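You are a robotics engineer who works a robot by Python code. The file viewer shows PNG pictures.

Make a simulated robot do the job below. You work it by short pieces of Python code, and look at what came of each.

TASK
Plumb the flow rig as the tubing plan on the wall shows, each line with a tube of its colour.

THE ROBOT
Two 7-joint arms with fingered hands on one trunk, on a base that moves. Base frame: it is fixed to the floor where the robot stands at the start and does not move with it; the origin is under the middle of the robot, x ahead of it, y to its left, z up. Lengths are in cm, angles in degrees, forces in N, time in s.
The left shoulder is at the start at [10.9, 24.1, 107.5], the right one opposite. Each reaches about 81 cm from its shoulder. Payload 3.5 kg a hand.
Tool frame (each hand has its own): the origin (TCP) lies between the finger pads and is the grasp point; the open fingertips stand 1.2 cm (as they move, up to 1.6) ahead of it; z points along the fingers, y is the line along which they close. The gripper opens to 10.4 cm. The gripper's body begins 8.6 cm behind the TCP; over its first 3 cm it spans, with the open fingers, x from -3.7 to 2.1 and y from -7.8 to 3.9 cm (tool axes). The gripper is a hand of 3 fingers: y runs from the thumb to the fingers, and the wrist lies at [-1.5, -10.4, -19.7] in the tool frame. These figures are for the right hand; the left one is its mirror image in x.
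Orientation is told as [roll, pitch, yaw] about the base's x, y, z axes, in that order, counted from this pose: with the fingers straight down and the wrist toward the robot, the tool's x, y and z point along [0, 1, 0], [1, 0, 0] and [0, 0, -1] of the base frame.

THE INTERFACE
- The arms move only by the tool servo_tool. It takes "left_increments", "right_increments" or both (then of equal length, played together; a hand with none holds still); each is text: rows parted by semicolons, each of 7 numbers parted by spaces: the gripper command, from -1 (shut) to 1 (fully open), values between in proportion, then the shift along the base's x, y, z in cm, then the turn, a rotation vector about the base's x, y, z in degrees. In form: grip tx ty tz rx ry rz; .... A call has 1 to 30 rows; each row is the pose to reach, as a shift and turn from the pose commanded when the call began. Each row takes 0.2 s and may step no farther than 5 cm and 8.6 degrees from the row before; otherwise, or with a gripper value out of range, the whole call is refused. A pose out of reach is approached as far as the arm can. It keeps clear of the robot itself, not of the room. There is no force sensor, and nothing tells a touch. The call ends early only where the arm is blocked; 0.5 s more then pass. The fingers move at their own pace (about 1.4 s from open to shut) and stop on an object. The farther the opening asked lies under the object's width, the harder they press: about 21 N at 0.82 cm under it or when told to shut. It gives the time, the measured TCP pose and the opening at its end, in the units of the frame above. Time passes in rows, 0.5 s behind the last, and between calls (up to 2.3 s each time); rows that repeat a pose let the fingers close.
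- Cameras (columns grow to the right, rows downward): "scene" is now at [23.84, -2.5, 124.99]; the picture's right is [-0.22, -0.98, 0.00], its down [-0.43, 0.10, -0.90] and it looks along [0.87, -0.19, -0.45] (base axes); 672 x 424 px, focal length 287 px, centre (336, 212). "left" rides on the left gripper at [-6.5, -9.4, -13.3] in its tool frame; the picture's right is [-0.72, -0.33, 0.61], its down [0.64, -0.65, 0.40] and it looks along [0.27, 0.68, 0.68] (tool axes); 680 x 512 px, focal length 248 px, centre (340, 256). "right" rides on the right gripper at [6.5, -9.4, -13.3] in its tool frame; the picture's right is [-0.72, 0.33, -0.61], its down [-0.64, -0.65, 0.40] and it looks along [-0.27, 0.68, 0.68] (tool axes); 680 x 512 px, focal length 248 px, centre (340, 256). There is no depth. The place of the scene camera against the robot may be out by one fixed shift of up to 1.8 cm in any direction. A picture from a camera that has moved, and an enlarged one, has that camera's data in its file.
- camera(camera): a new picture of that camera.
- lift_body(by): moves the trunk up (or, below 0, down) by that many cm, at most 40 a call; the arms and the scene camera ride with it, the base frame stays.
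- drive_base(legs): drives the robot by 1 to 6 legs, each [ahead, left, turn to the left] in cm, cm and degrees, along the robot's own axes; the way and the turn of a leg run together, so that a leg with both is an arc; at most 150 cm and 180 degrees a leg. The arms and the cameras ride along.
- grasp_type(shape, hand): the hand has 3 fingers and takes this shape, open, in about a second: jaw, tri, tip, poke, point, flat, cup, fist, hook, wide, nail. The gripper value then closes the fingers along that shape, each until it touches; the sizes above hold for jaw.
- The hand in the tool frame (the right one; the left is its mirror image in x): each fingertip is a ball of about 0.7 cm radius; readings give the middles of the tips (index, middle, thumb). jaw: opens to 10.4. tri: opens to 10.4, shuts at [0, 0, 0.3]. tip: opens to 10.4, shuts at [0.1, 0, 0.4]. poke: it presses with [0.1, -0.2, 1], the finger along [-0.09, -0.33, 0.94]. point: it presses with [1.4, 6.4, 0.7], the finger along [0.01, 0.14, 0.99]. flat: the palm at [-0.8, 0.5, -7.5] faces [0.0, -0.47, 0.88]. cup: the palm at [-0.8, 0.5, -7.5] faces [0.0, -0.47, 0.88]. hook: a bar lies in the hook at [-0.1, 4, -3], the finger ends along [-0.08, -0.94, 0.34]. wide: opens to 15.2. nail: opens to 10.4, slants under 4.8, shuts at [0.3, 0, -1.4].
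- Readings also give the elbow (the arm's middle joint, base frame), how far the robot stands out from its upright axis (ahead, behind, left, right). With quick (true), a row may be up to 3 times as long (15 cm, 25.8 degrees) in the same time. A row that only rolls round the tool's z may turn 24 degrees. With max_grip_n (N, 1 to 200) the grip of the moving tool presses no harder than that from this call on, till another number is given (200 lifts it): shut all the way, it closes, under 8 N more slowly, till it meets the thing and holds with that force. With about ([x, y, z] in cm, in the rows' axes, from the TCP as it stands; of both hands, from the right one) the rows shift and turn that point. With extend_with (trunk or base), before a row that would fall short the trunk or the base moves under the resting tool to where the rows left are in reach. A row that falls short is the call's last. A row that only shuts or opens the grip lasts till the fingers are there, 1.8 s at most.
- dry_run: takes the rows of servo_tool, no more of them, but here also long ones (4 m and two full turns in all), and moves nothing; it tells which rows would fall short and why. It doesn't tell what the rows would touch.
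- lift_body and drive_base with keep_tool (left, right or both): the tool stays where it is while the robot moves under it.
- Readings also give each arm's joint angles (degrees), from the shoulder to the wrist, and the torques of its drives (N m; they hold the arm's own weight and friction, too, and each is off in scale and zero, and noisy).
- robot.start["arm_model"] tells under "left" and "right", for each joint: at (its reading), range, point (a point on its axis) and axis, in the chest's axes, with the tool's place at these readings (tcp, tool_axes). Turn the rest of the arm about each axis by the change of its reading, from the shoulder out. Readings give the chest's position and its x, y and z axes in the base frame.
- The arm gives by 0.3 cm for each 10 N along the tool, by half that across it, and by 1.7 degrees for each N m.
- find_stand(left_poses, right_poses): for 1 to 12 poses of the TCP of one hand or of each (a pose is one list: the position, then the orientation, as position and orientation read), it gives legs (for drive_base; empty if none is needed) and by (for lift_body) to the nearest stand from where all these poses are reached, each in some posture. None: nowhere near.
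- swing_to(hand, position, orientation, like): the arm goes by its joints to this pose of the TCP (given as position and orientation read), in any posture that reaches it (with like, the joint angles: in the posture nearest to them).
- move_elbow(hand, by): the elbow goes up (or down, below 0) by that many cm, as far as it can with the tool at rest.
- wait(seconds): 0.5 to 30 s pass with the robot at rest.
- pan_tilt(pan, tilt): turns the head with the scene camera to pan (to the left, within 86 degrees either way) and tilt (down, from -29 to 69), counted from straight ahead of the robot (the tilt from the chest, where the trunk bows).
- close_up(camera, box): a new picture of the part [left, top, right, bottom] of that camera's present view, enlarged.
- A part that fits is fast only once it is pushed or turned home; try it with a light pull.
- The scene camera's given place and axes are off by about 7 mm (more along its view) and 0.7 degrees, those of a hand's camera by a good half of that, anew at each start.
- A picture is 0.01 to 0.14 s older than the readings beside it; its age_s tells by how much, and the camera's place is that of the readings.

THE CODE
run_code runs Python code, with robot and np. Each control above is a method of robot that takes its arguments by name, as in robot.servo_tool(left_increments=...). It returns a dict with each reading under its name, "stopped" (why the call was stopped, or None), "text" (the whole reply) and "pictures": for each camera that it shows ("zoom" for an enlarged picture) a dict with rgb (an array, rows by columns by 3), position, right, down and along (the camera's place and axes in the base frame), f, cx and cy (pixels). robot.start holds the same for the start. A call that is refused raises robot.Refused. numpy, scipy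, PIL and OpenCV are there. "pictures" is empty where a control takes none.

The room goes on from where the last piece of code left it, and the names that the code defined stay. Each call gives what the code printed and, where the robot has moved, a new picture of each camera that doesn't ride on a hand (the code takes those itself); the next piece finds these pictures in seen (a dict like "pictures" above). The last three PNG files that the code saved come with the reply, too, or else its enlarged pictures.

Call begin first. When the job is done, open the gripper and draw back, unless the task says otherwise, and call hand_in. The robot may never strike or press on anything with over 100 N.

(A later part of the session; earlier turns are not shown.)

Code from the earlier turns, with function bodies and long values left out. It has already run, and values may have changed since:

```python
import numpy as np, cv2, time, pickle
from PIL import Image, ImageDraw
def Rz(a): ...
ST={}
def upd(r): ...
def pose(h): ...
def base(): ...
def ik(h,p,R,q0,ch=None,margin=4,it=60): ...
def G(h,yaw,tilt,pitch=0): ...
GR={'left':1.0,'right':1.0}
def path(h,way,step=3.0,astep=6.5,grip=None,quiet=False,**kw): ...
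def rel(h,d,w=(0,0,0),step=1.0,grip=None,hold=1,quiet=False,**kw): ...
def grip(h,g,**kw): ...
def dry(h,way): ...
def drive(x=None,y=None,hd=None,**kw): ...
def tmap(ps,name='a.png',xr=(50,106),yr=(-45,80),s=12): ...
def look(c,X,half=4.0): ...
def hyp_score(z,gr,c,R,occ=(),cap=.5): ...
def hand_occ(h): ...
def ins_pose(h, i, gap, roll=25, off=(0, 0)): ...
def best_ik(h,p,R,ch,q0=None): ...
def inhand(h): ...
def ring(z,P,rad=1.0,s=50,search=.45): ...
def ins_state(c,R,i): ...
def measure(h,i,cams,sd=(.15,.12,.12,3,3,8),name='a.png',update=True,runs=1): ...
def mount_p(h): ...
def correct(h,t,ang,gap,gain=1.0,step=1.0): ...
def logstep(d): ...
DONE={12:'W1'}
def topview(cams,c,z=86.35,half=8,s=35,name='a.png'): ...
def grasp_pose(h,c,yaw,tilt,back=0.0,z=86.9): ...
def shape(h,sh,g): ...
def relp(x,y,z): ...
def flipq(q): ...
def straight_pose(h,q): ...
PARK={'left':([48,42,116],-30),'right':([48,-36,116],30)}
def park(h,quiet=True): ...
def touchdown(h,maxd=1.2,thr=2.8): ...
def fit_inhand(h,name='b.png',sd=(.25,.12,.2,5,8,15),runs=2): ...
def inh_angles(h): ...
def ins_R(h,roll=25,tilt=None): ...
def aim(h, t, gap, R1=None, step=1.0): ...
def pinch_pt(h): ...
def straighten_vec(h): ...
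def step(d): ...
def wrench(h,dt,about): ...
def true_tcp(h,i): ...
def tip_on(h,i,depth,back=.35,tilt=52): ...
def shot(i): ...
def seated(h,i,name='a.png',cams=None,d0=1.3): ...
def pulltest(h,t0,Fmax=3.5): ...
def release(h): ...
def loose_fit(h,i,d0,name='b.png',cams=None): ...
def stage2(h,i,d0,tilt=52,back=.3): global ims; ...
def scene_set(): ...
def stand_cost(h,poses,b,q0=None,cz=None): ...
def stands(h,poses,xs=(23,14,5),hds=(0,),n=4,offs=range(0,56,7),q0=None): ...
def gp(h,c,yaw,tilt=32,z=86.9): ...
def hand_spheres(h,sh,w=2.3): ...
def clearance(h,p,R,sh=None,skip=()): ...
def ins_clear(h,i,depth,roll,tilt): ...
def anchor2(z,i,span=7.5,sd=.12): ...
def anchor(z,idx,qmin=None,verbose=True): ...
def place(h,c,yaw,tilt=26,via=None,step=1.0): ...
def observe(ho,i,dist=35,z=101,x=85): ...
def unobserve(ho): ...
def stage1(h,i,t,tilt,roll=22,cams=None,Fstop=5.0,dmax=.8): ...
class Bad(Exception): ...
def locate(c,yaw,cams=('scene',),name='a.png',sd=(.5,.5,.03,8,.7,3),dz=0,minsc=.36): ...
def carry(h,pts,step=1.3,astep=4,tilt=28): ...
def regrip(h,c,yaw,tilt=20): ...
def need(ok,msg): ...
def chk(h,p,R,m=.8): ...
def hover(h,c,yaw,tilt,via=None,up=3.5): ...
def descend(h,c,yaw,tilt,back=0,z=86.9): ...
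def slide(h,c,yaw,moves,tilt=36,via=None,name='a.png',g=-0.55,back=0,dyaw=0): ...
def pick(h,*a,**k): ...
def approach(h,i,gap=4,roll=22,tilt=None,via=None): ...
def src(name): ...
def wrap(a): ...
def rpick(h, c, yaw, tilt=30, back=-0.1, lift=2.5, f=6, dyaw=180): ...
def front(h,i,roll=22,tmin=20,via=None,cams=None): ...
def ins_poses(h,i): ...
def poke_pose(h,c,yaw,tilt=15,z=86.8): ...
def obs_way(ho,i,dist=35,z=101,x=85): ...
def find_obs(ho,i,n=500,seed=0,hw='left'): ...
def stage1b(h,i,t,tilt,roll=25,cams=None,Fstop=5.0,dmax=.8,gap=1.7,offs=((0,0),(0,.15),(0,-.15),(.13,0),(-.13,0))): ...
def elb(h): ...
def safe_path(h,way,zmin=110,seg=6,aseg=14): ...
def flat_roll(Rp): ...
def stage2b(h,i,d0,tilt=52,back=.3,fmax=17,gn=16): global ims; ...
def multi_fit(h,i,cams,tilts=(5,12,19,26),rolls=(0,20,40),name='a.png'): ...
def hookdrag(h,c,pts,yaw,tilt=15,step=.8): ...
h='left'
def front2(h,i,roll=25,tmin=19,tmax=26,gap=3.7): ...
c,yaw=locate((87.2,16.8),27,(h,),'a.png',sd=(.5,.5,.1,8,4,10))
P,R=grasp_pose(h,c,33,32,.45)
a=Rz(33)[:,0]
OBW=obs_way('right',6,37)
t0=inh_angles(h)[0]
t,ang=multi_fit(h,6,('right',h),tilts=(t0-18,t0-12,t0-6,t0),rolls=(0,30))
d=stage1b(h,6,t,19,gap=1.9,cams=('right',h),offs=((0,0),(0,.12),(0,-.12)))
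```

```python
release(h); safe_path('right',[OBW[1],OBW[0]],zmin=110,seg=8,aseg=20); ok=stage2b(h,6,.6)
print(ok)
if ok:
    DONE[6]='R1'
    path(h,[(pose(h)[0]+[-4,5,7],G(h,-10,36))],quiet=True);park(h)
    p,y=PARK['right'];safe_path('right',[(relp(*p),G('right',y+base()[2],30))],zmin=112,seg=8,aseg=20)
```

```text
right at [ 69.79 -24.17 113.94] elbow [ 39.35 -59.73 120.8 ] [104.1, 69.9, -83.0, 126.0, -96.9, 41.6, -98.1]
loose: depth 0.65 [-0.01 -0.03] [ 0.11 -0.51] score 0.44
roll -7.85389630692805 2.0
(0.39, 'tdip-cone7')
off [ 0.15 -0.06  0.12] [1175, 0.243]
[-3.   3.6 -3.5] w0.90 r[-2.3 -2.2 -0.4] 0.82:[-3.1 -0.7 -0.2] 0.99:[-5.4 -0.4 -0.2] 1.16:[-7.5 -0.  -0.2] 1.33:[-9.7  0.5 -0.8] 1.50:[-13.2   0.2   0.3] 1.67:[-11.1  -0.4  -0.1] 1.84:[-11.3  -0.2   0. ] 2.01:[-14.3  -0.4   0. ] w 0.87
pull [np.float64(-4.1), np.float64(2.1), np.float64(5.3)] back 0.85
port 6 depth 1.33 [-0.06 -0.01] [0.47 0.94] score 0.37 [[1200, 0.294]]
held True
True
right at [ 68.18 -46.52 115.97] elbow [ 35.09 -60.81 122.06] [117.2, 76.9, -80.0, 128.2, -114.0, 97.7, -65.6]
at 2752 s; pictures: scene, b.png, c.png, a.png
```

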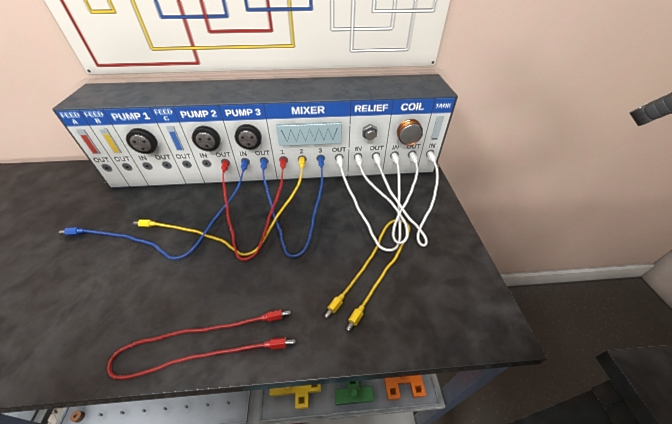

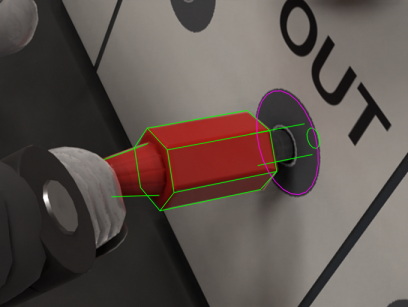

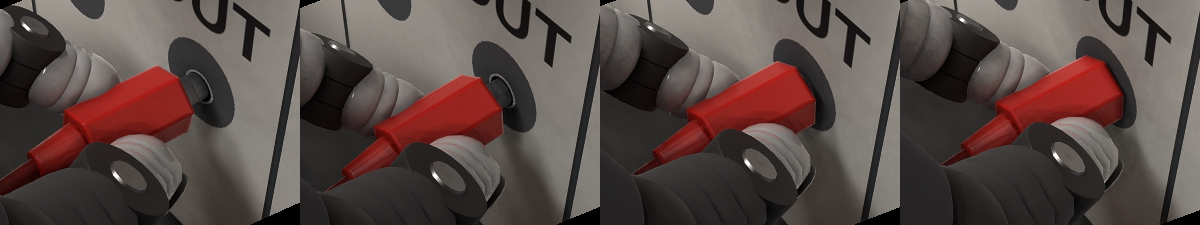

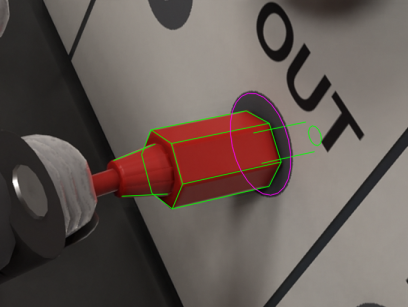

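```python
print(DONE)
drive(hd=0)
upd(robot.grasp_type(shape='poke',hand=h));GR[h]=1;grip(h,1,quiet=True,max_grip_n=200)
P=[gp(h,(56.2,19.3),-45,15),gp(h,(57,40),-45,15),gp(h,(57,62),-45,15),gp(h,(57,62),-45,15,z=97)]
b=stands(h,P,xs=(0,-4),offs=range(0,42,7),n=2)
drive(*b)
p,R=poke_pose(h,(56.2,19.3),-45)
path(h,[(p+[0,6,12],R),(p+[0,0,4],R)])
topview([h,'scene'],(57,18),half=8,s=30)
```

```text
{12: 'W1', 13: 'W2', 14: 'W3', 15: 'W1', 16: 'W2', 17: 'W3', 11: 'B1', 10: 'Y1', 9: 'R1', 8: 'B1', 7: 'B2', 6: 'R1'}
base [23.04 -7.48  0.3 ] None
0.13 (-4, 18, 0) [[99, 0, -118, 75, -122, 75, -43], [106, 32, -126, 94, -131, 62, -48], [111, 56, -135, 85, -127, 39, -73], [127, 59, -136, 90, -115, 48, -86]]
0.20 (-4, 11, 0) [[102, 12, -119, 86, -126, 73, -42], [107, 42, -128, 95, -133, 57, -54], [111, 58, -137, 74, -116, 30, -89], [127, 62, -138, 80, -106, 42, -102]]
base [-4.5  18.49  0.3 ] None
left p [55.84 19.61 90.97] w 0.0 q [ 104.    0. -117.   75. -117.   76.  -46.] elb [ 33.  40. 120.]
["left joints allow a turn about the tool's z of: [150.0, -50.0]"]
  err 0.35 cm 0.1 deg
at 2762 s; pictures: scene, a.png
```

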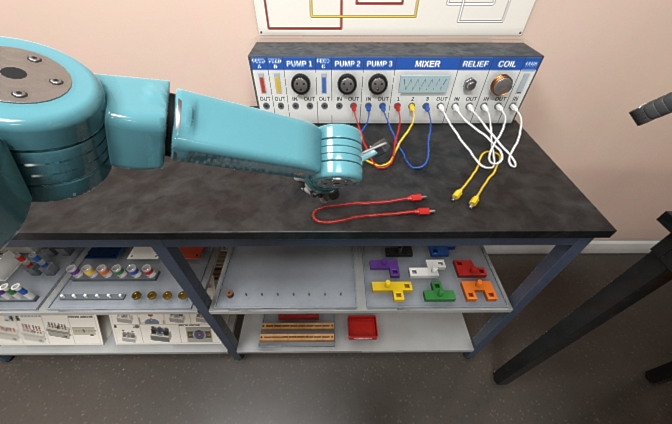

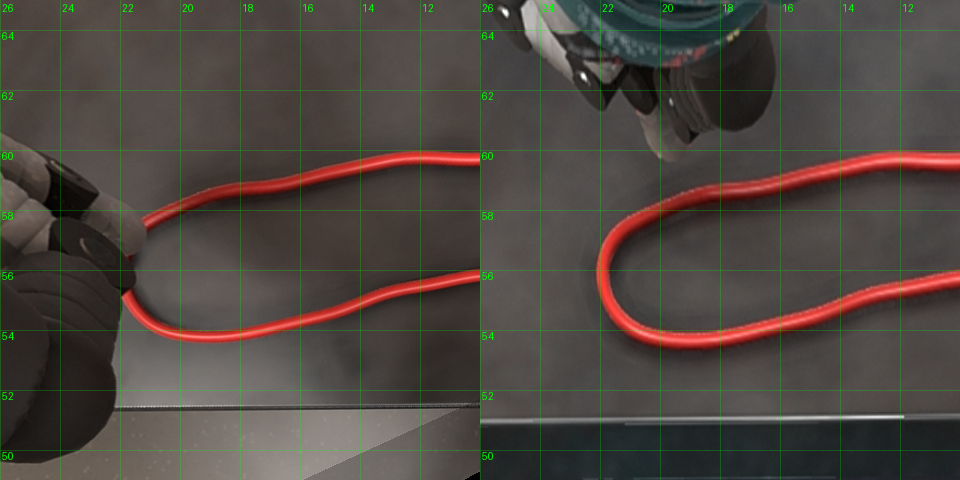

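```python
hookdrag(h,(56.1,19.5),[(58,35),(59,50),(58,62)],-45,15)
path(h,[(pose(h)[0]+[2,4,12],G(h,-45,25))],quiet=True)
SS=scene_set();tmap(SS,'a.png',(48,106),(-20,80),11)
```

```text
touch cmd 87.05 z 86.96 [0.28 0.29 2.3 ]
dz -0.18824097729144285
[np.float64(-0.03), np.float64(0.02), np.float64(0.13), np.float64(0.1), np.float64(0.02), np.float64(0.17), np.float64(0.03), np.float64(-0.05), np.float64(-0.01), np.float64(0.1), np.float64(0.22)] [101.6, 54.9, -121.5, 79.5, -126.5, 42.0, -79.8]
at 2794 s; pictures: scene, a.png
```

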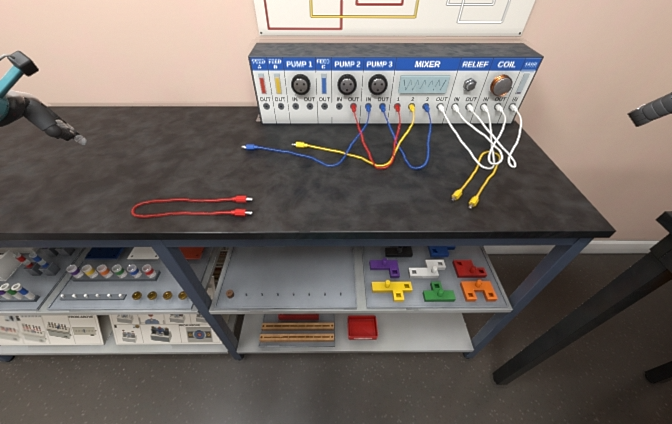

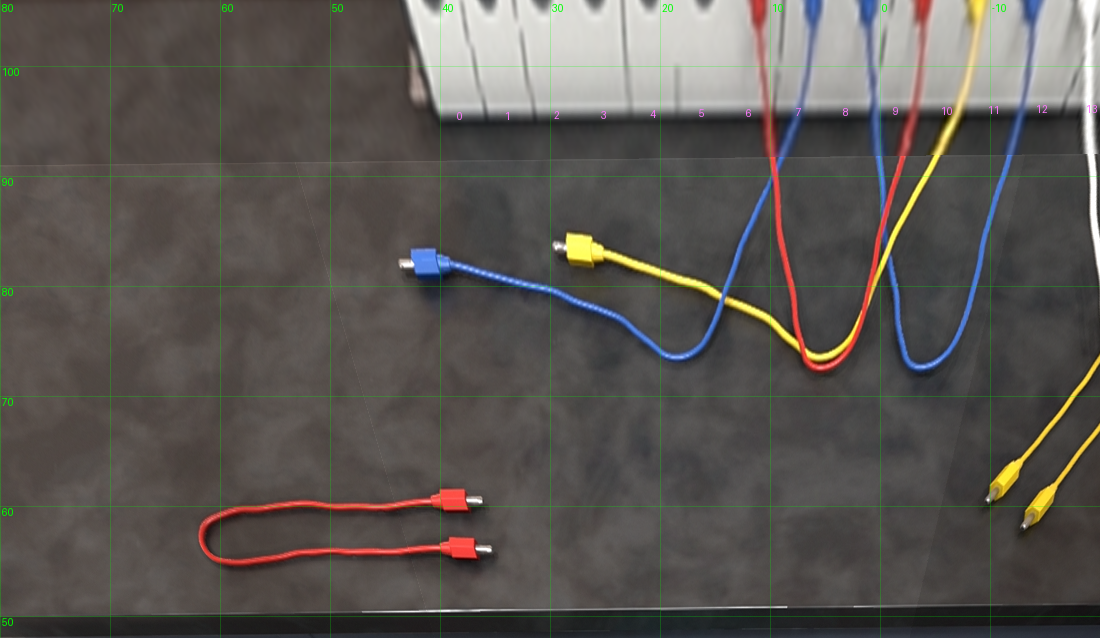

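```python
P=[gp(h,(60.7,38.8),-90,36),gp(h,(68,40.5),-65,36),gp(h,(79,54),-20,36)]
b=stands(h,P,xs=(0,5,10),offs=range(-14,28,7),n=3)
drive(*b)
slide(h,(60.7,38.8),-90,[((68,40.5),-65),((75,46),-42),((79.5,54),-20)],via=[(np.array([60,46,98.]),G(h,-80,36))])
path(h,[(pose(h)[0]+[-8,2,10],G(h,-45,34))],quiet=True)
topview([h,'scene'],(70,48),half=20,s=14,name='c.png')
```

```text
0.36 (5, 23, 0) [[98, 49, -123, 100, -150, 15, -68], [87, 44, -106, 93, -153, 38, -54], [84, 28, -98, 57, -147, 57, -42]]
0.42 (5, 44, 0) [[95, 16, -118, 91, -154, 34, -47], [91, 9, -113, 78, -150, 50, -39], [85, -5, -106, 33, -139, 63, -36]]
0.45 (5, 30, 0) [[96, 40, -119, 101, -155, 23, -58], [89, 33, -109, 92, -155, 44, -47], [85, 20, -102, 55, -146, 62, -37]]
base [ 5.41 22.76  0.  ] None
plug [60.55 38.67 86.73] yaw,pitch [-89.64   0.05] score 0.59
touch cmd 86.96 z 87.19 [-1.27  0.13  3.84]
dz 0.13 widths [1.57, 1.1, 1.09, 1.09]
at 2830 s; pictures: scene, a.png, c.png
```

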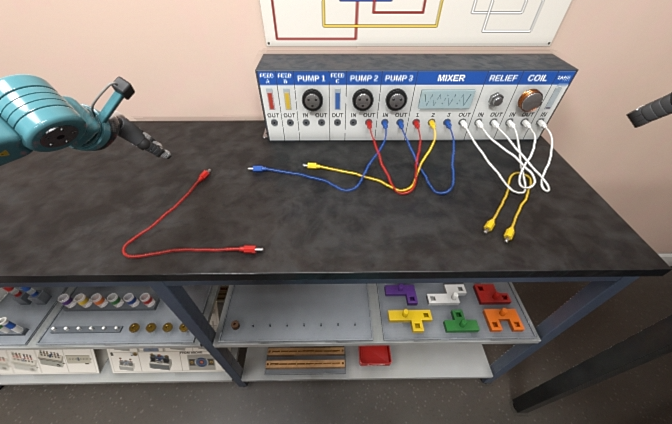

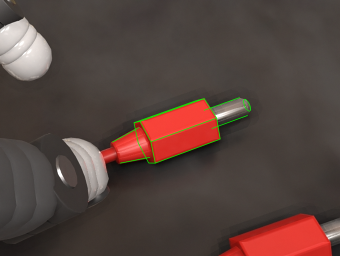

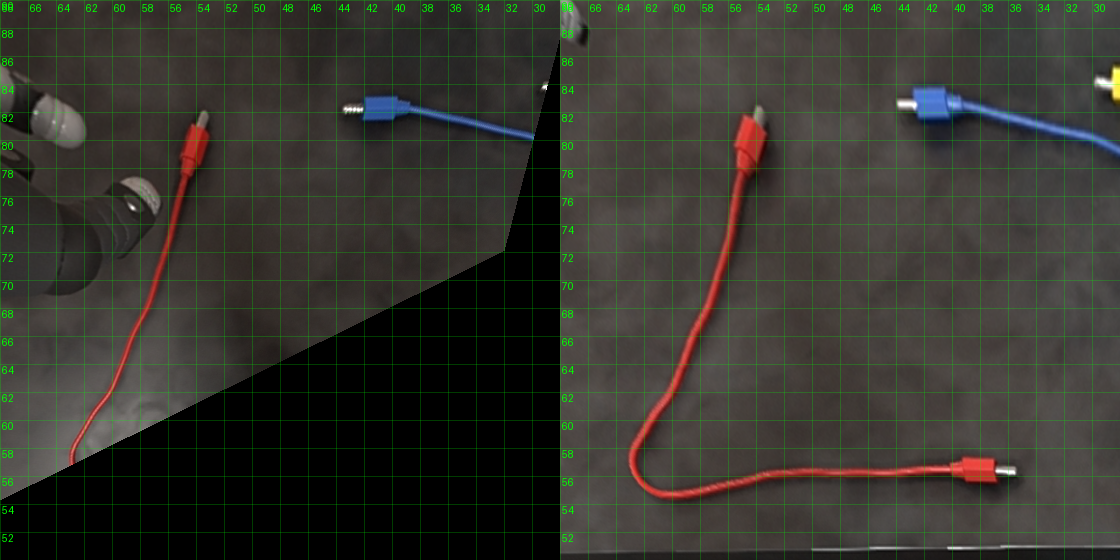

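```python
P=[gp(h,(56.4,38.2),-90,30),gp(h,(60,28),-72,z=91),gp(h,(67,21),-52,z=91)]
b=stands(h,P,xs=(-4,0,4),offs=range(-14,21,7),n=2)
drive(*b)
pick(h,(56.4,38.2),-90,via=[(np.array([57,44,99.]),G(h,-75,30))],back=.45,lift=2)
grip(h,-1,max_grip_n=10,quiet=True)
carry(h,[((60,28,90),-72),((67,21,90.5),-52)])
drive(14,5,0,keep_tool='left')
carry(h,[((76,19,91),-35)])
drive(22.5,-4,0,keep_tool='left')
carry(h,[((84,19,91),-24),((88,19.5,90.5),-15)])
fit_inhand(h,runs=3)
z=look('scene',[78,34,87],22);Image.fromarray(z['rgb']).save('a.png')
```

```text
0.07 (-4, 22, 0) [[104, 40, -129, 89, -130, 13, -83], [95, 27, -107, 88, -140, 44, -62], [91, 1, -102, 54, -137, 55, -56]]
0.09 (0, 22, 0) [[102, 47, -125, 100, -142, 19, -75], [95, 31, -108, 99, -146, 50, -56], [91, 7, -103, 70, -142, 63, -48]]
base [-4.58 21.84 -0.4 ] None
plug [56.21 37.75 86.74] yaw,pitch [-91.53  -0.82] score 0.58
touch cmd 85.32 z 85.44 [-1.25  1.24  3.32]
dz 0.03 widths [1.23, 1.16, 1.16]
inhand [-0.57 -0.04 -1.12] tilt 25.1 side -2.0 scores [np.float64(0.5), np.float64(0.5)] w 1.16
carry True w 0.92
base [14.2   5.44 -0.1 ] None
carry True w 0.89
base [22.87 -3.48 -0.1 ] None
carry True w 0.81
inhand [-0.55 -0.13 -0.91] tilt 20.1 side 4.1 scores [np.float64(0.5), np.float64(0.5), np.float64(0.5)] w 0.81
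at 2870 s; pictures: scene, b.png, a.png
```

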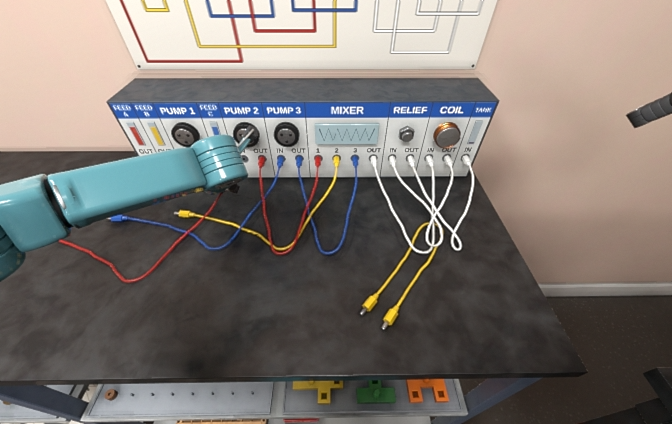

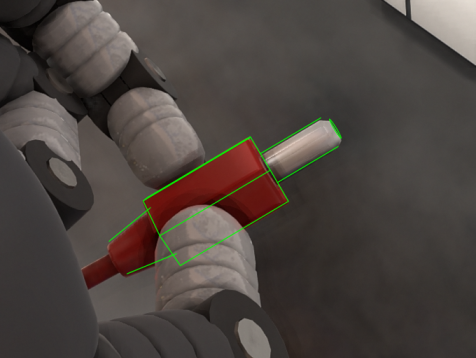

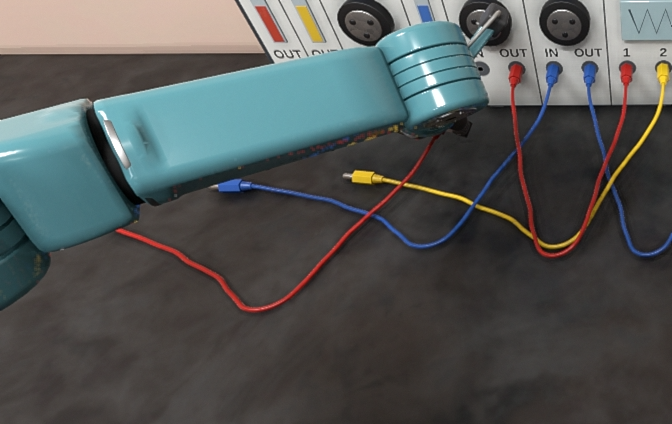

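```python
def do_front(h,i,c,yaw,via=None,ptilt=32,mid=None,dist=37,tilt=22):
    global OBW
    OBW=obs_way('right',i,dist)
    if np.linalg.norm(pose('right')[0]-OBW[0][0])>1: safe_path('right',[OBW[0]],zmin=110,seg=8,aseg=18)
    pick(h,c,yaw,tilt=ptilt,back=.45,lift=1.8,via=via)
    grip(h,-1,max_grip_n=10,quiet=True)
    if mid: carry(h,mid,tilt=30)
    approach(h,i,roll=25,tilt=tilt)
    safe_path('right',OBW[1:],zmin=106,seg=8,aseg=25)
    t0=inh_angles(h)[0];t,ang=multi_fit(h,i,('right',h),tilts=(t0-18,t0-12,t0-6,t0),rolls=(0,30))
    tl=float(np.clip(inh_angles(h)[0],19,26));print('w',ST[h+'_width'],'tilt',tl,'clear',ins_clear(h,i,.7,25,tl));return t,tl
def finish(h,i,name,d=.62):
    release(h); safe_path('right',[OBW[1],OBW[0]],zmin=110,seg=8,aseg=20); ok=stage2b(h,i,d)
    print(ok)
    if ok:
        DONE[i]=name
        path(h,[(pose(h)[0]+[-4,5,7],G(h,-10,36))],quiet=True);park(h)
        p,y=PARK['right'];safe_path('right',[(relp(*p),G('right',y+base()[2],30))],zmin=112,seg=8,aseg=20)
    return ok
place(h,(88.7,19.3),-15,tilt=22)
rel(h,[-3,1,1],quiet=True)
t,tl=do_front(h,5,(88.7,19.3),-22)
```

```text
w 0.81
touch cmd 85.48 z 85.73 [1.52 0.71 3.6 ]
right at [ 70.21 -20.01 114.16] elbow [ 40.78 -56.13 120.07] [101.1, 73.7, -78.4, 128.4, -99.0, 44.3, -95.3]
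plug [89.06 19.06 86.72] yaw,pitch [-20.27  -0.61] score 0.60
touch cmd 85.45 z 85.55 [1.33 0.44 7.38]
dz 0.12 widths [1.09, 1.03, 1.03]
inhand [-0.51 -0.06 -1.06] tilt 31.6 side 1.2 scores [np.float64(0.55), np.float64(0.55)] w 1.03
q [85.0, 23.6, -80.2, 65.0, -125.0, 84.4, -37.0] w 0.82
right at [ 84.46  -4.1  105.59] elbow [ 55.98 -40.89 111.22] [82.0, 30.7, -82.8, 70.1, -14.9, 47.1, -21.2]
0.469 19.5909581251055 30 tilt 17.6 side -0.9 [-0.47 -0.19 -0.91] (array([-3.98, -0.12,  0.5 ]), array([-0.04,  4.92]))
0.466 19.5909581251055 0 tilt 17.4 side -0.8 [-0.46 -0.18 -0.9 ] (array([-3.99, -0.1 ,  0.5 ]), array([0.14, 5.09]))
0.465 13.590958125105502 30 tilt 17.5 side -0.7 [-0.48 -0.18 -0.9 ] (array([-3.98, -0.1 ,  0.5 ]), array([0.26, 4.94]))
0.463 13.590958125105502 0 tilt 17.2 side -0.9 [-0.46 -0.18 -0.9 ] (array([-3.99, -0.1 ,  0.51]), array([0.13, 5.26]))
0.447 25.5909581251055 30 tilt 17.6 side -0.7 [-0.47 -0.19 -0.91] (array([-3.98, -0.11,  0.5 ]), array([0.19, 4.82]))
w 0.82 tilt 19.0 clear (0.41, 'tpp-pump')
at 2920 s; pictures: scene, b.png, a.png
```

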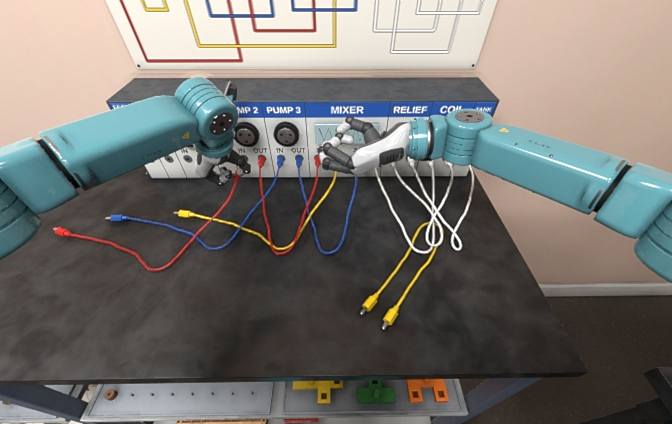

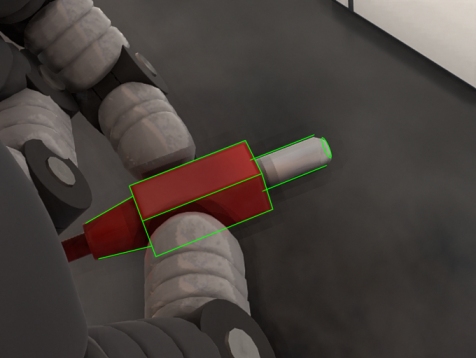

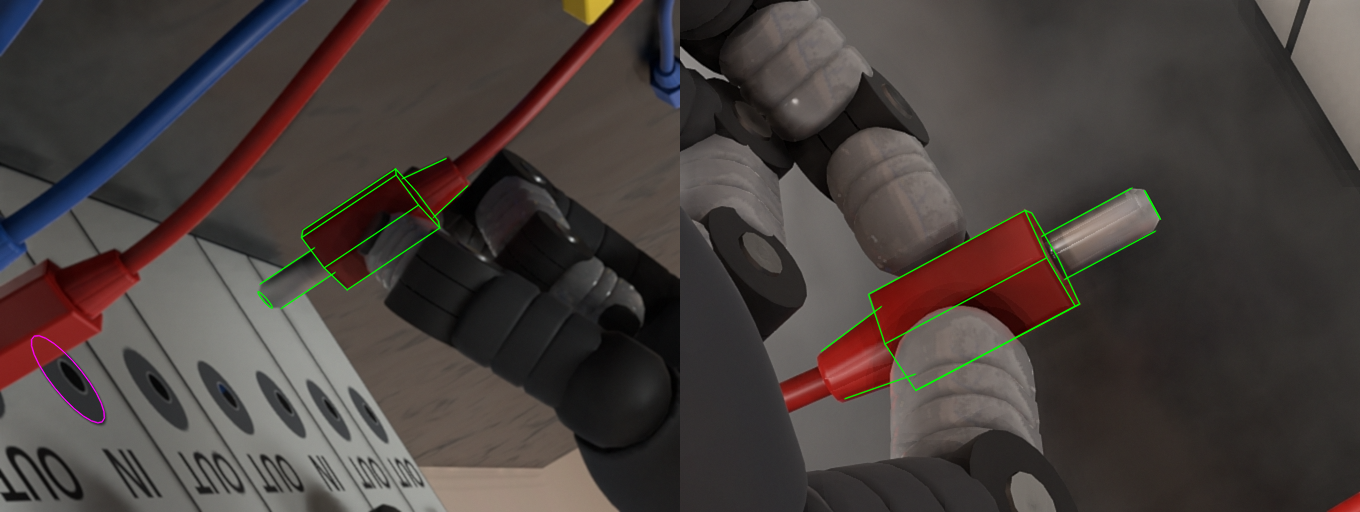

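```python
print(ins_clear(h,5,.7,25,21))
d=stage1b(h,5,t,21,gap=3.6,cams=('right',h),offs=((0,0),(0,.12),(0,-.12)));print(d)
```

```text
(0.49, 'tpp-pump')
tip [-3.59  0.02  0.03] ang [1.89 3.04] score 0.47 inhand [-0.49 -0.16 -0.88] moved [ 0.02  0.   -0.03  0.58 -0.17  0.18]
tip [-3.59  0.02  0.03] ang [1.85 3.08] score 0.46 inhand [-0.49 -0.16 -0.88] moved [ 0.    0.   -0.   -0.01  0.06  0.07]
0.00:[ 0.1  0.  -0.3] 0.17:[ 0.1 -0.1 -0.3] 0.30:[-0.4 -0.5 -0.5] 0.35:[-0.3 -0.6 -0.5] 0.52:[-1.6 -0.9 -0.1] 0.69:[-3.2 -2.2  0.4] 0.86:[-2.6 -2.4  0. ] 1.03:[-2.9 -1.3 -0.6]
tip [ 0.58 -0.14 -0.07] ang [ 0.14 -3.15] score 0.14 inhand [-0.34 -0.28 -0.92] moved [-0.12 -0.06  0.11 -1.7  -2.67 -4.58]
(np.float64(23.42798584793967), np.float64(0.5438580164394813)) 0.71
0.5765425818477404
at 2934 s; pictures: scene, b.png, a.png
```

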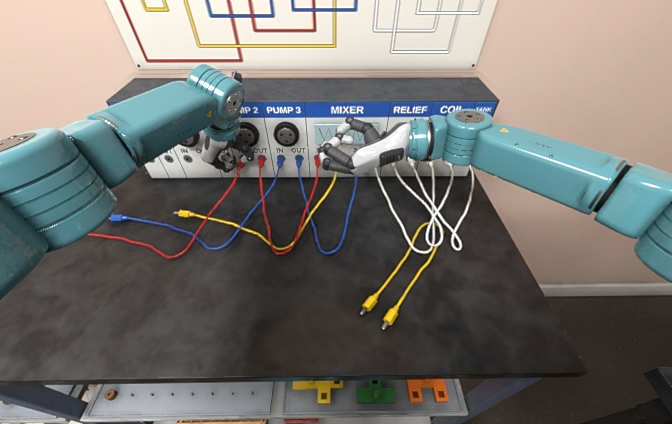

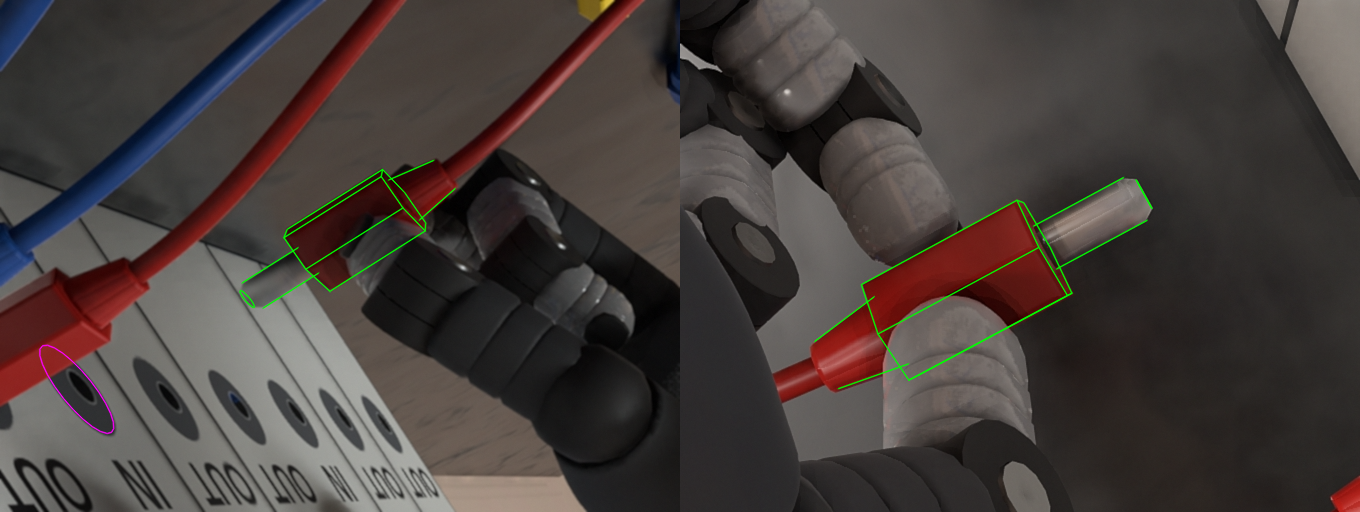

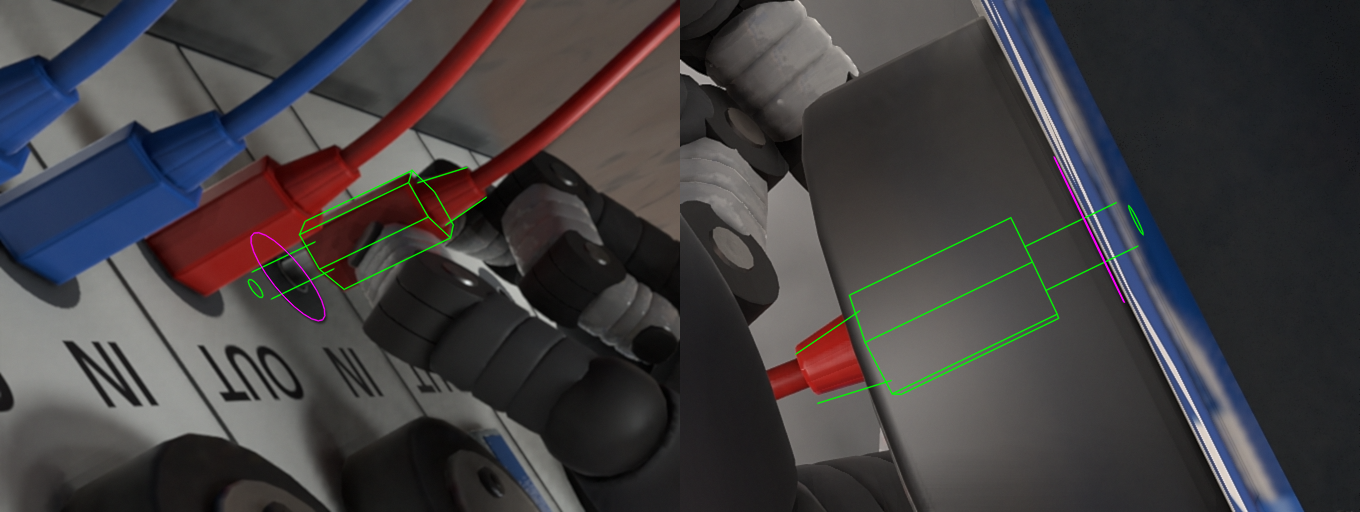

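```python
ok=finish(h,5,'R2')
```

```text
right at [ 70.   -20.05 113.8 ] elbow [ 39.2  -55.63 124.66] [137.5, 72.2, -119.3, 129.1, -97.5, 33.0, -91.9]
loose: depth 0.65 [ 0.03 -0.01] [-0.72 -1.1 ] score 0.39
roll -0.40624105567049895 2.0
(0.32, 'tdip-cone6')
off [0.02 0.13 0.08] [1299, 0.259]
[-0.9  1.1 -1.1] w0.83 0.82:[-3.6 -0.1 -0.5] 0.99:[-5.3  0.1 -0.3] 1.16:[-8.4  2.1 -1. ] 1.33:[-6.4  2.4 -1.4] 1.50:[-1.4 -0.3  1.6] 1.67:[-4.9 -2.3  1. ] 1.84:[-7.2 -1.4  0.7] 2.01:[-9.9 -1.5  0.5] 2.18:[-14.5  -1.3   1.4] w 0.88
pull [np.float64(-3.3), np.float64(-0.6), np.float64(1.8), np.float64(6.0)] back 0.97
port 5 depth 1.30 [0.05 0.  ] [1.03 0.32] score 0.37 [[1398, 0.298]]
held True
True
right at [ 70.84 -39.53 116.09] elbow [ 37.59 -56.26 126.07] [146.3, 74.2, -113.6, 127.9, -111.3, 90.0, -60.6]
at 2999 s; pictures: scene, b.png, c.png, a.png
```

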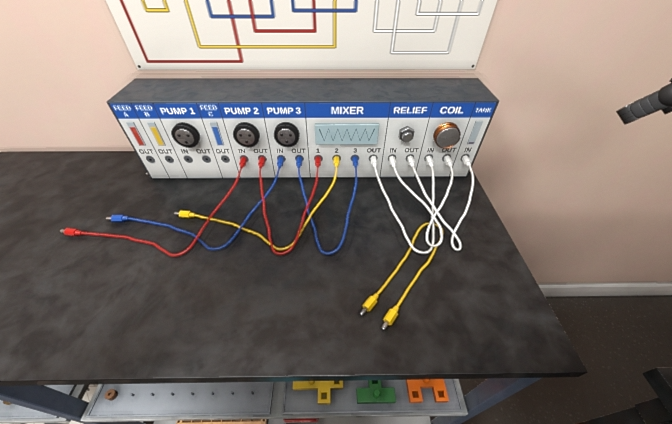

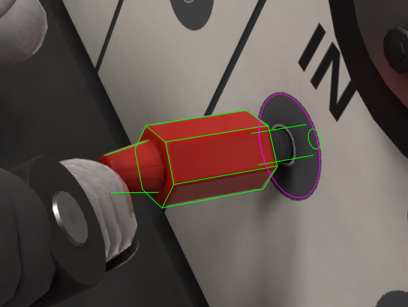

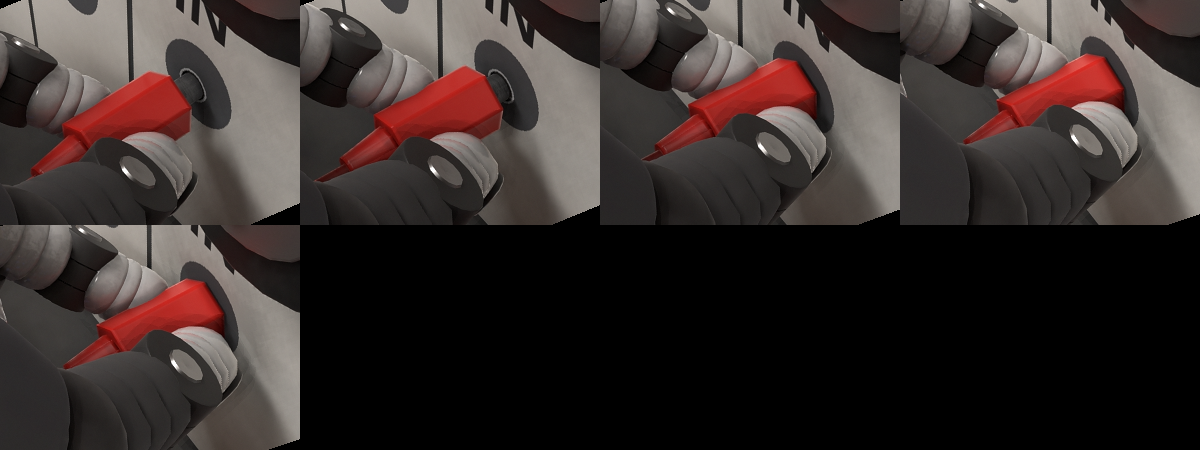

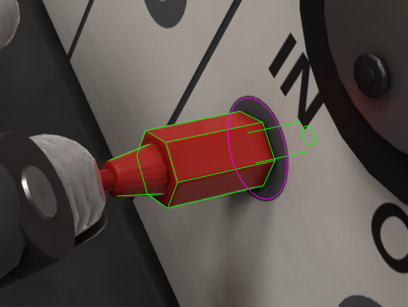

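```python
print(DONE)
h='right'
b=stands(h,[gp(h,(82.2,41.5),88,30),gp(h,(86,33),55,z=92),gp(h,(88.5,22.5),18)],xs=(23,19),hds=(0,12),offs=range(-14,29,7),n=3)
drive(*b)
SS=scene_set();tmap(SS,'a.png',(55,100),(-5,65),15)
```

```text
{12: 'W1', 13: 'W2', 14: 'W3', 15: 'W1', 16: 'W2', 17: 'W3', 11: 'B1', 10: 'Y1', 9: 'R1', 8: 'B1', 7: 'B2', 6: 'R1', 5: 'R2'}
0.07 (23, 32, 0) [[96, 4, -119, 76, -138, 34, -59], [99, 10, -112, 84, -139, 63, -38], [91, 7, -112, 70, -136, 81, -20]]
0.08 (19, 32, 0) [[95, 0, -120, 62, -125, 27, -72], [99, 6, -114, 72, -134, 56, -44], [91, 1, -114, 53, -132, 73, -27]]
0.09 (19, 39, 0) [[97, 12, -121, 73, -131, 25, -70], [99, 19, -112, 81, -138, 55, -46], [90, 14, -110, 64, -138, 73, -28]]
base [22.74 31.61  0.1 ] None
at 3002 s; pictures: scene, a.png
```

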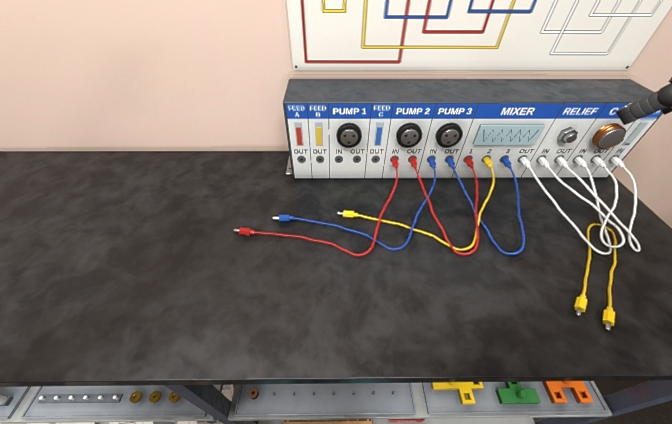

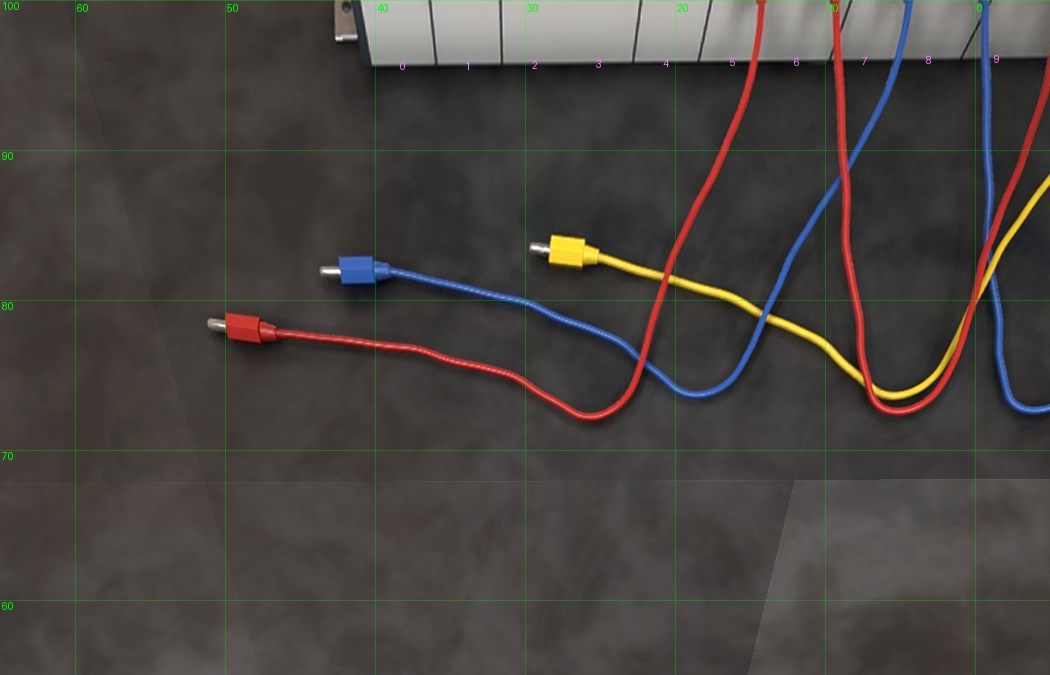

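```python
shape(h,'tip',-.55)
safe_path(h,[(np.array([78,15,106.]),G(h,55,34)),(np.array([81,35,96.]),G(h,85,36))],zmin=104,seg=10,aseg=20)
slide(h,(82,41.2),88,[((84.5,40.5),74)])
pick(h,(84.5,40.5),78)
grip(h,-1,max_grip_n=10,quiet=True)
carry(h,[((86.5,33,91.5),55),((88,26,91.5),30),((88.3,23.5,90.5),12)])
place(h,(88.3,23.3),10,tilt=24)
path(h,[(pose(h)[0]+[-5,-3,9],G(h,25,32))],quiet=True);park(h)
SS=scene_set();tmap(SS,'a.png',(55,100),(-5,65),15)
```

```text
right at [81.01 34.78 95.88] elbow [ 58.89  -0.65 121.65] [105.4, 20.4, -115.2, 94.8, -137.0, 37.2, -56.2]
plug [81.88 41.09 86.73] yaw,pitch [91.07  0.06] score 0.56
touch cmd 87.11 z 87.05 [-0.7  -0.32  4.73]
dz -0.01 widths [0.87, 0.84]
plug [84.13 40.32 86.73] yaw,pitch [73.98  0.1 ] score 0.55
touch cmd 85.38 z 85.50 [-0.98 -0.65  5.74]
dz 0.09 widths [1.07, 0.9, 0.9]
inhand [ 0.49 -0.18 -1.3 ] tilt 25.3 side -1.4 scores [np.float64(0.5), np.float64(0.5)] w 0.9
carry True w 0.94
w 0.94
touch cmd 85.38 z 85.36 [ 0.27 -0.51  0.73]
at 3070 s; pictures: scene, b.png, a.png
```

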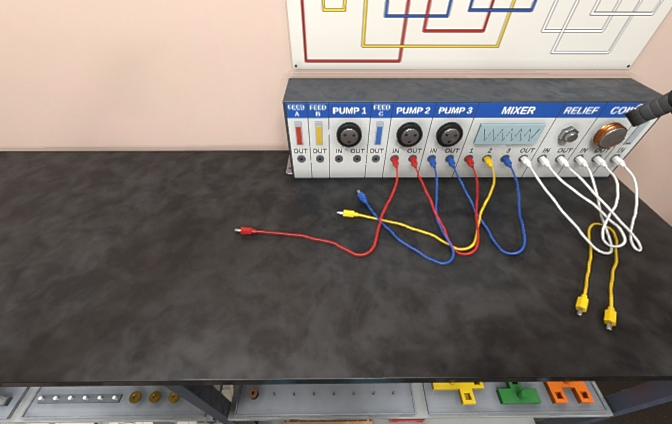

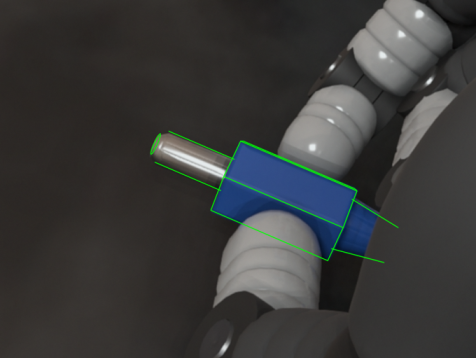

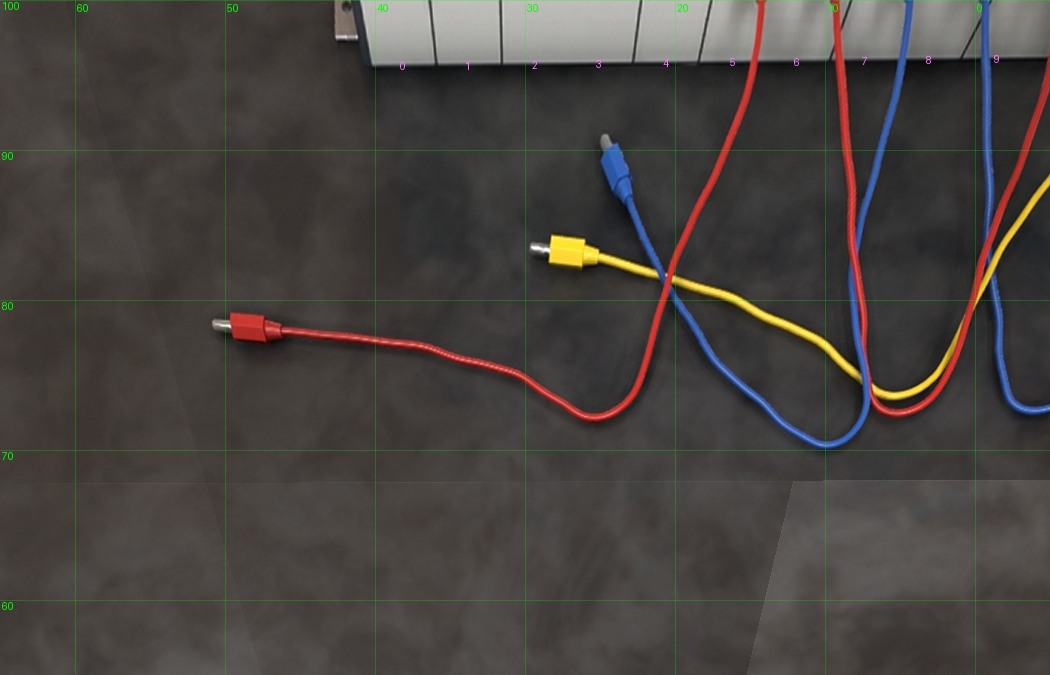

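```python
h='left'
drive(23,-3,0)
t,tl=do_front(h,4,(88.7,24),20,via=[(np.array([80,26,102.]),G(h,0,32))],mid=[((87.5,22.5,90.8),6)])
```

```text
base [23.03 -2.77 -0.1 ] None
right at [ 70.32 -15.7  114.25] elbow [ 43.83 -53.92 119.83] [100.4, 68.5, -76.8, 130.5, -106.3, 47.4, -85.4]
left p [85.13 22.88 88.53] w 2.31 q [  94.   16. -113.   67. -121.   97.   -2.] elb [ 59.  27. 115.]
["left joints allow a turn about the tool's z of: [90.0, -200.0]"]
  err 0.55 cm 0.2 deg
plug [88.5  23.77 86.72] yaw,pitch [20.41 -0.67] score 0.59
touch cmd 85.17 z 85.49 [1.44 0.89 3.99]
dz 0.06 widths [0.98, 0.82, 0.82]
inhand [-0.76 -0.23 -1.01] tilt 31.3 side -2.2 scores [np.float64(0.58), np.float64(0.58)] w 0.82
carry True w 0.72
q [97.0, 27.5, -102.6, 66.0, -107.5, 74.6, -32.7] w 0.72
right at [ 84.38   0.43 105.64] elbow [ 57.28 -38.1  110.45] [79.7, 26.9, -78.6, 70.7, -21.4, 43.8, -17.4]
0.431 13.298400722662706 30 tilt 15.2 side 1.8 [-0.69 -0.12 -0.89] (array([-4.03,  0.47,  0.37]), array([6.23, 4.29]))
0.429 13.298400722662706 0 tilt 15.2 side 1.8 [-0.69 -0.12 -0.89] (array([-4.03,  0.47,  0.37]), array([6.23, 4.28]))
0.426 19.298400722662706 30 tilt 15.5 side 1.9 [-0.7  -0.13 -0.9 ] (array([-4.02,  0.47,  0.37]), array([6.19, 3.92]))
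0.424 19.298400722662706 0 tilt 15.5 side 1.9 [-0.7  -0.13 -0.9 ] (array([-4.02,  0.47,  0.37]), array([6.21, 3.88]))
0.395 25.298400722662706 30 tilt 15.6 side 2.0 [-0.69 -0.13 -0.9 ] (array([-4.02,  0.48,  0.36]), array([6.24, 3.85]))
w 0.72 tilt 19.0 clear (0.65, 'tdip-plug5')
at 3119 s; pictures: scene, b.png, a.png
```

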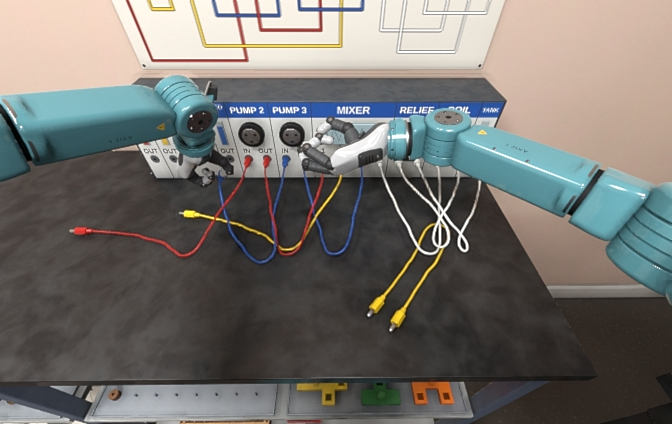

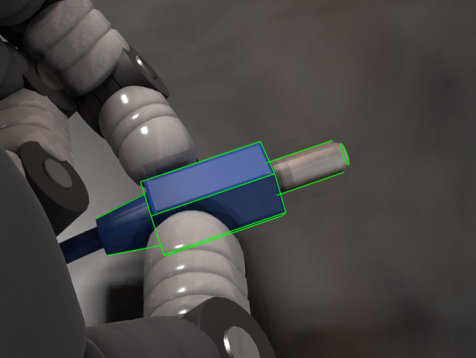

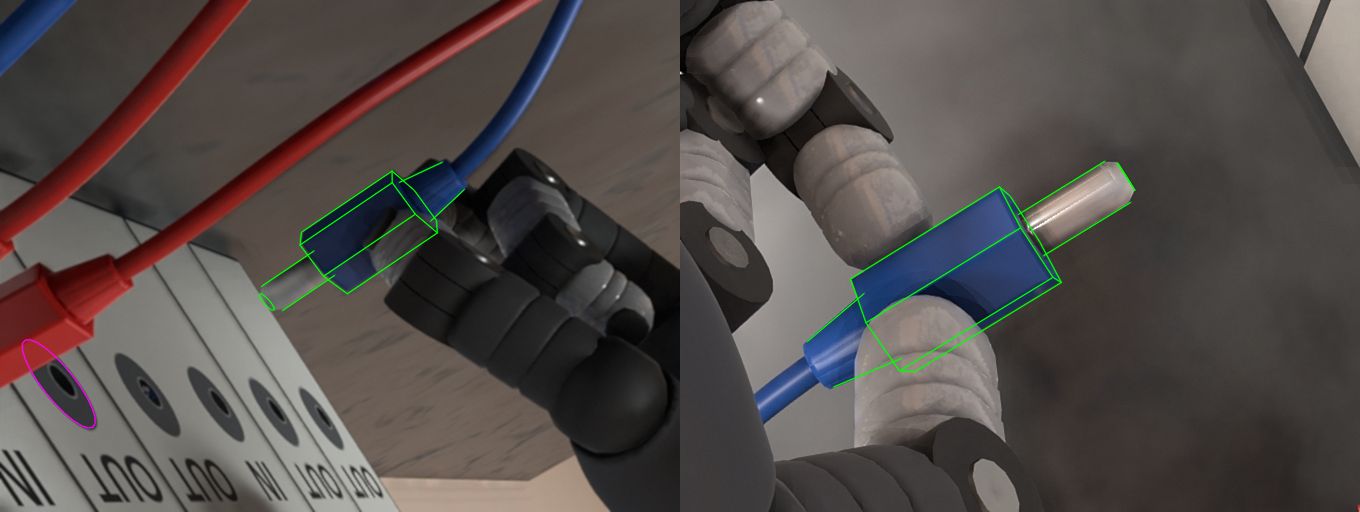

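```python
d=stage1b(h,4,t,19,gap=2.2,cams=('right',h),offs=((0,0),(0,.12),(0,-.12)));print(d)
```

```text
tip [-2.2   0.06  0.08] ang [2.33 3.54] score 0.45 inhand [-0.69 -0.14 -0.87] moved [ 0.01 -0.02  0.    0.09 -0.15  1.51]
tip [-2.21  0.06  0.07] ang [2.47 3.42] score 0.45 inhand [-0.69 -0.14 -0.87] moved [-0.01 -0.   -0.    0.06 -0.18 -0.03]
0.00:[-0.4 -0.   0.3] 0.17:[-1.4  0.5 -0.4] 0.30:[-2.2  0.2 -0.8] 0.35:[-2.7  0.1 -2.4] 0.52:[-4.3 -0.3 -1.4] 0.69:[-3.5  0.1 -1.4] 0.86:[-4.6 -0.1 -0.1] 1.03:[-7.1 -0.3  0.6]
tip [ 0.81  0.2  -0.17] ang [2.79 0.13] score 0.34 inhand [-0.61 -0.1  -0.92] moved [-0.06  0.08 -0.    2.63 -1.43 -1.01]
(np.float64(17.903692810069554), np.float64(4.350122519487094)) 0.71
0.8114710042243948
at 3133 s; pictures: scene, b.png, a.png
```

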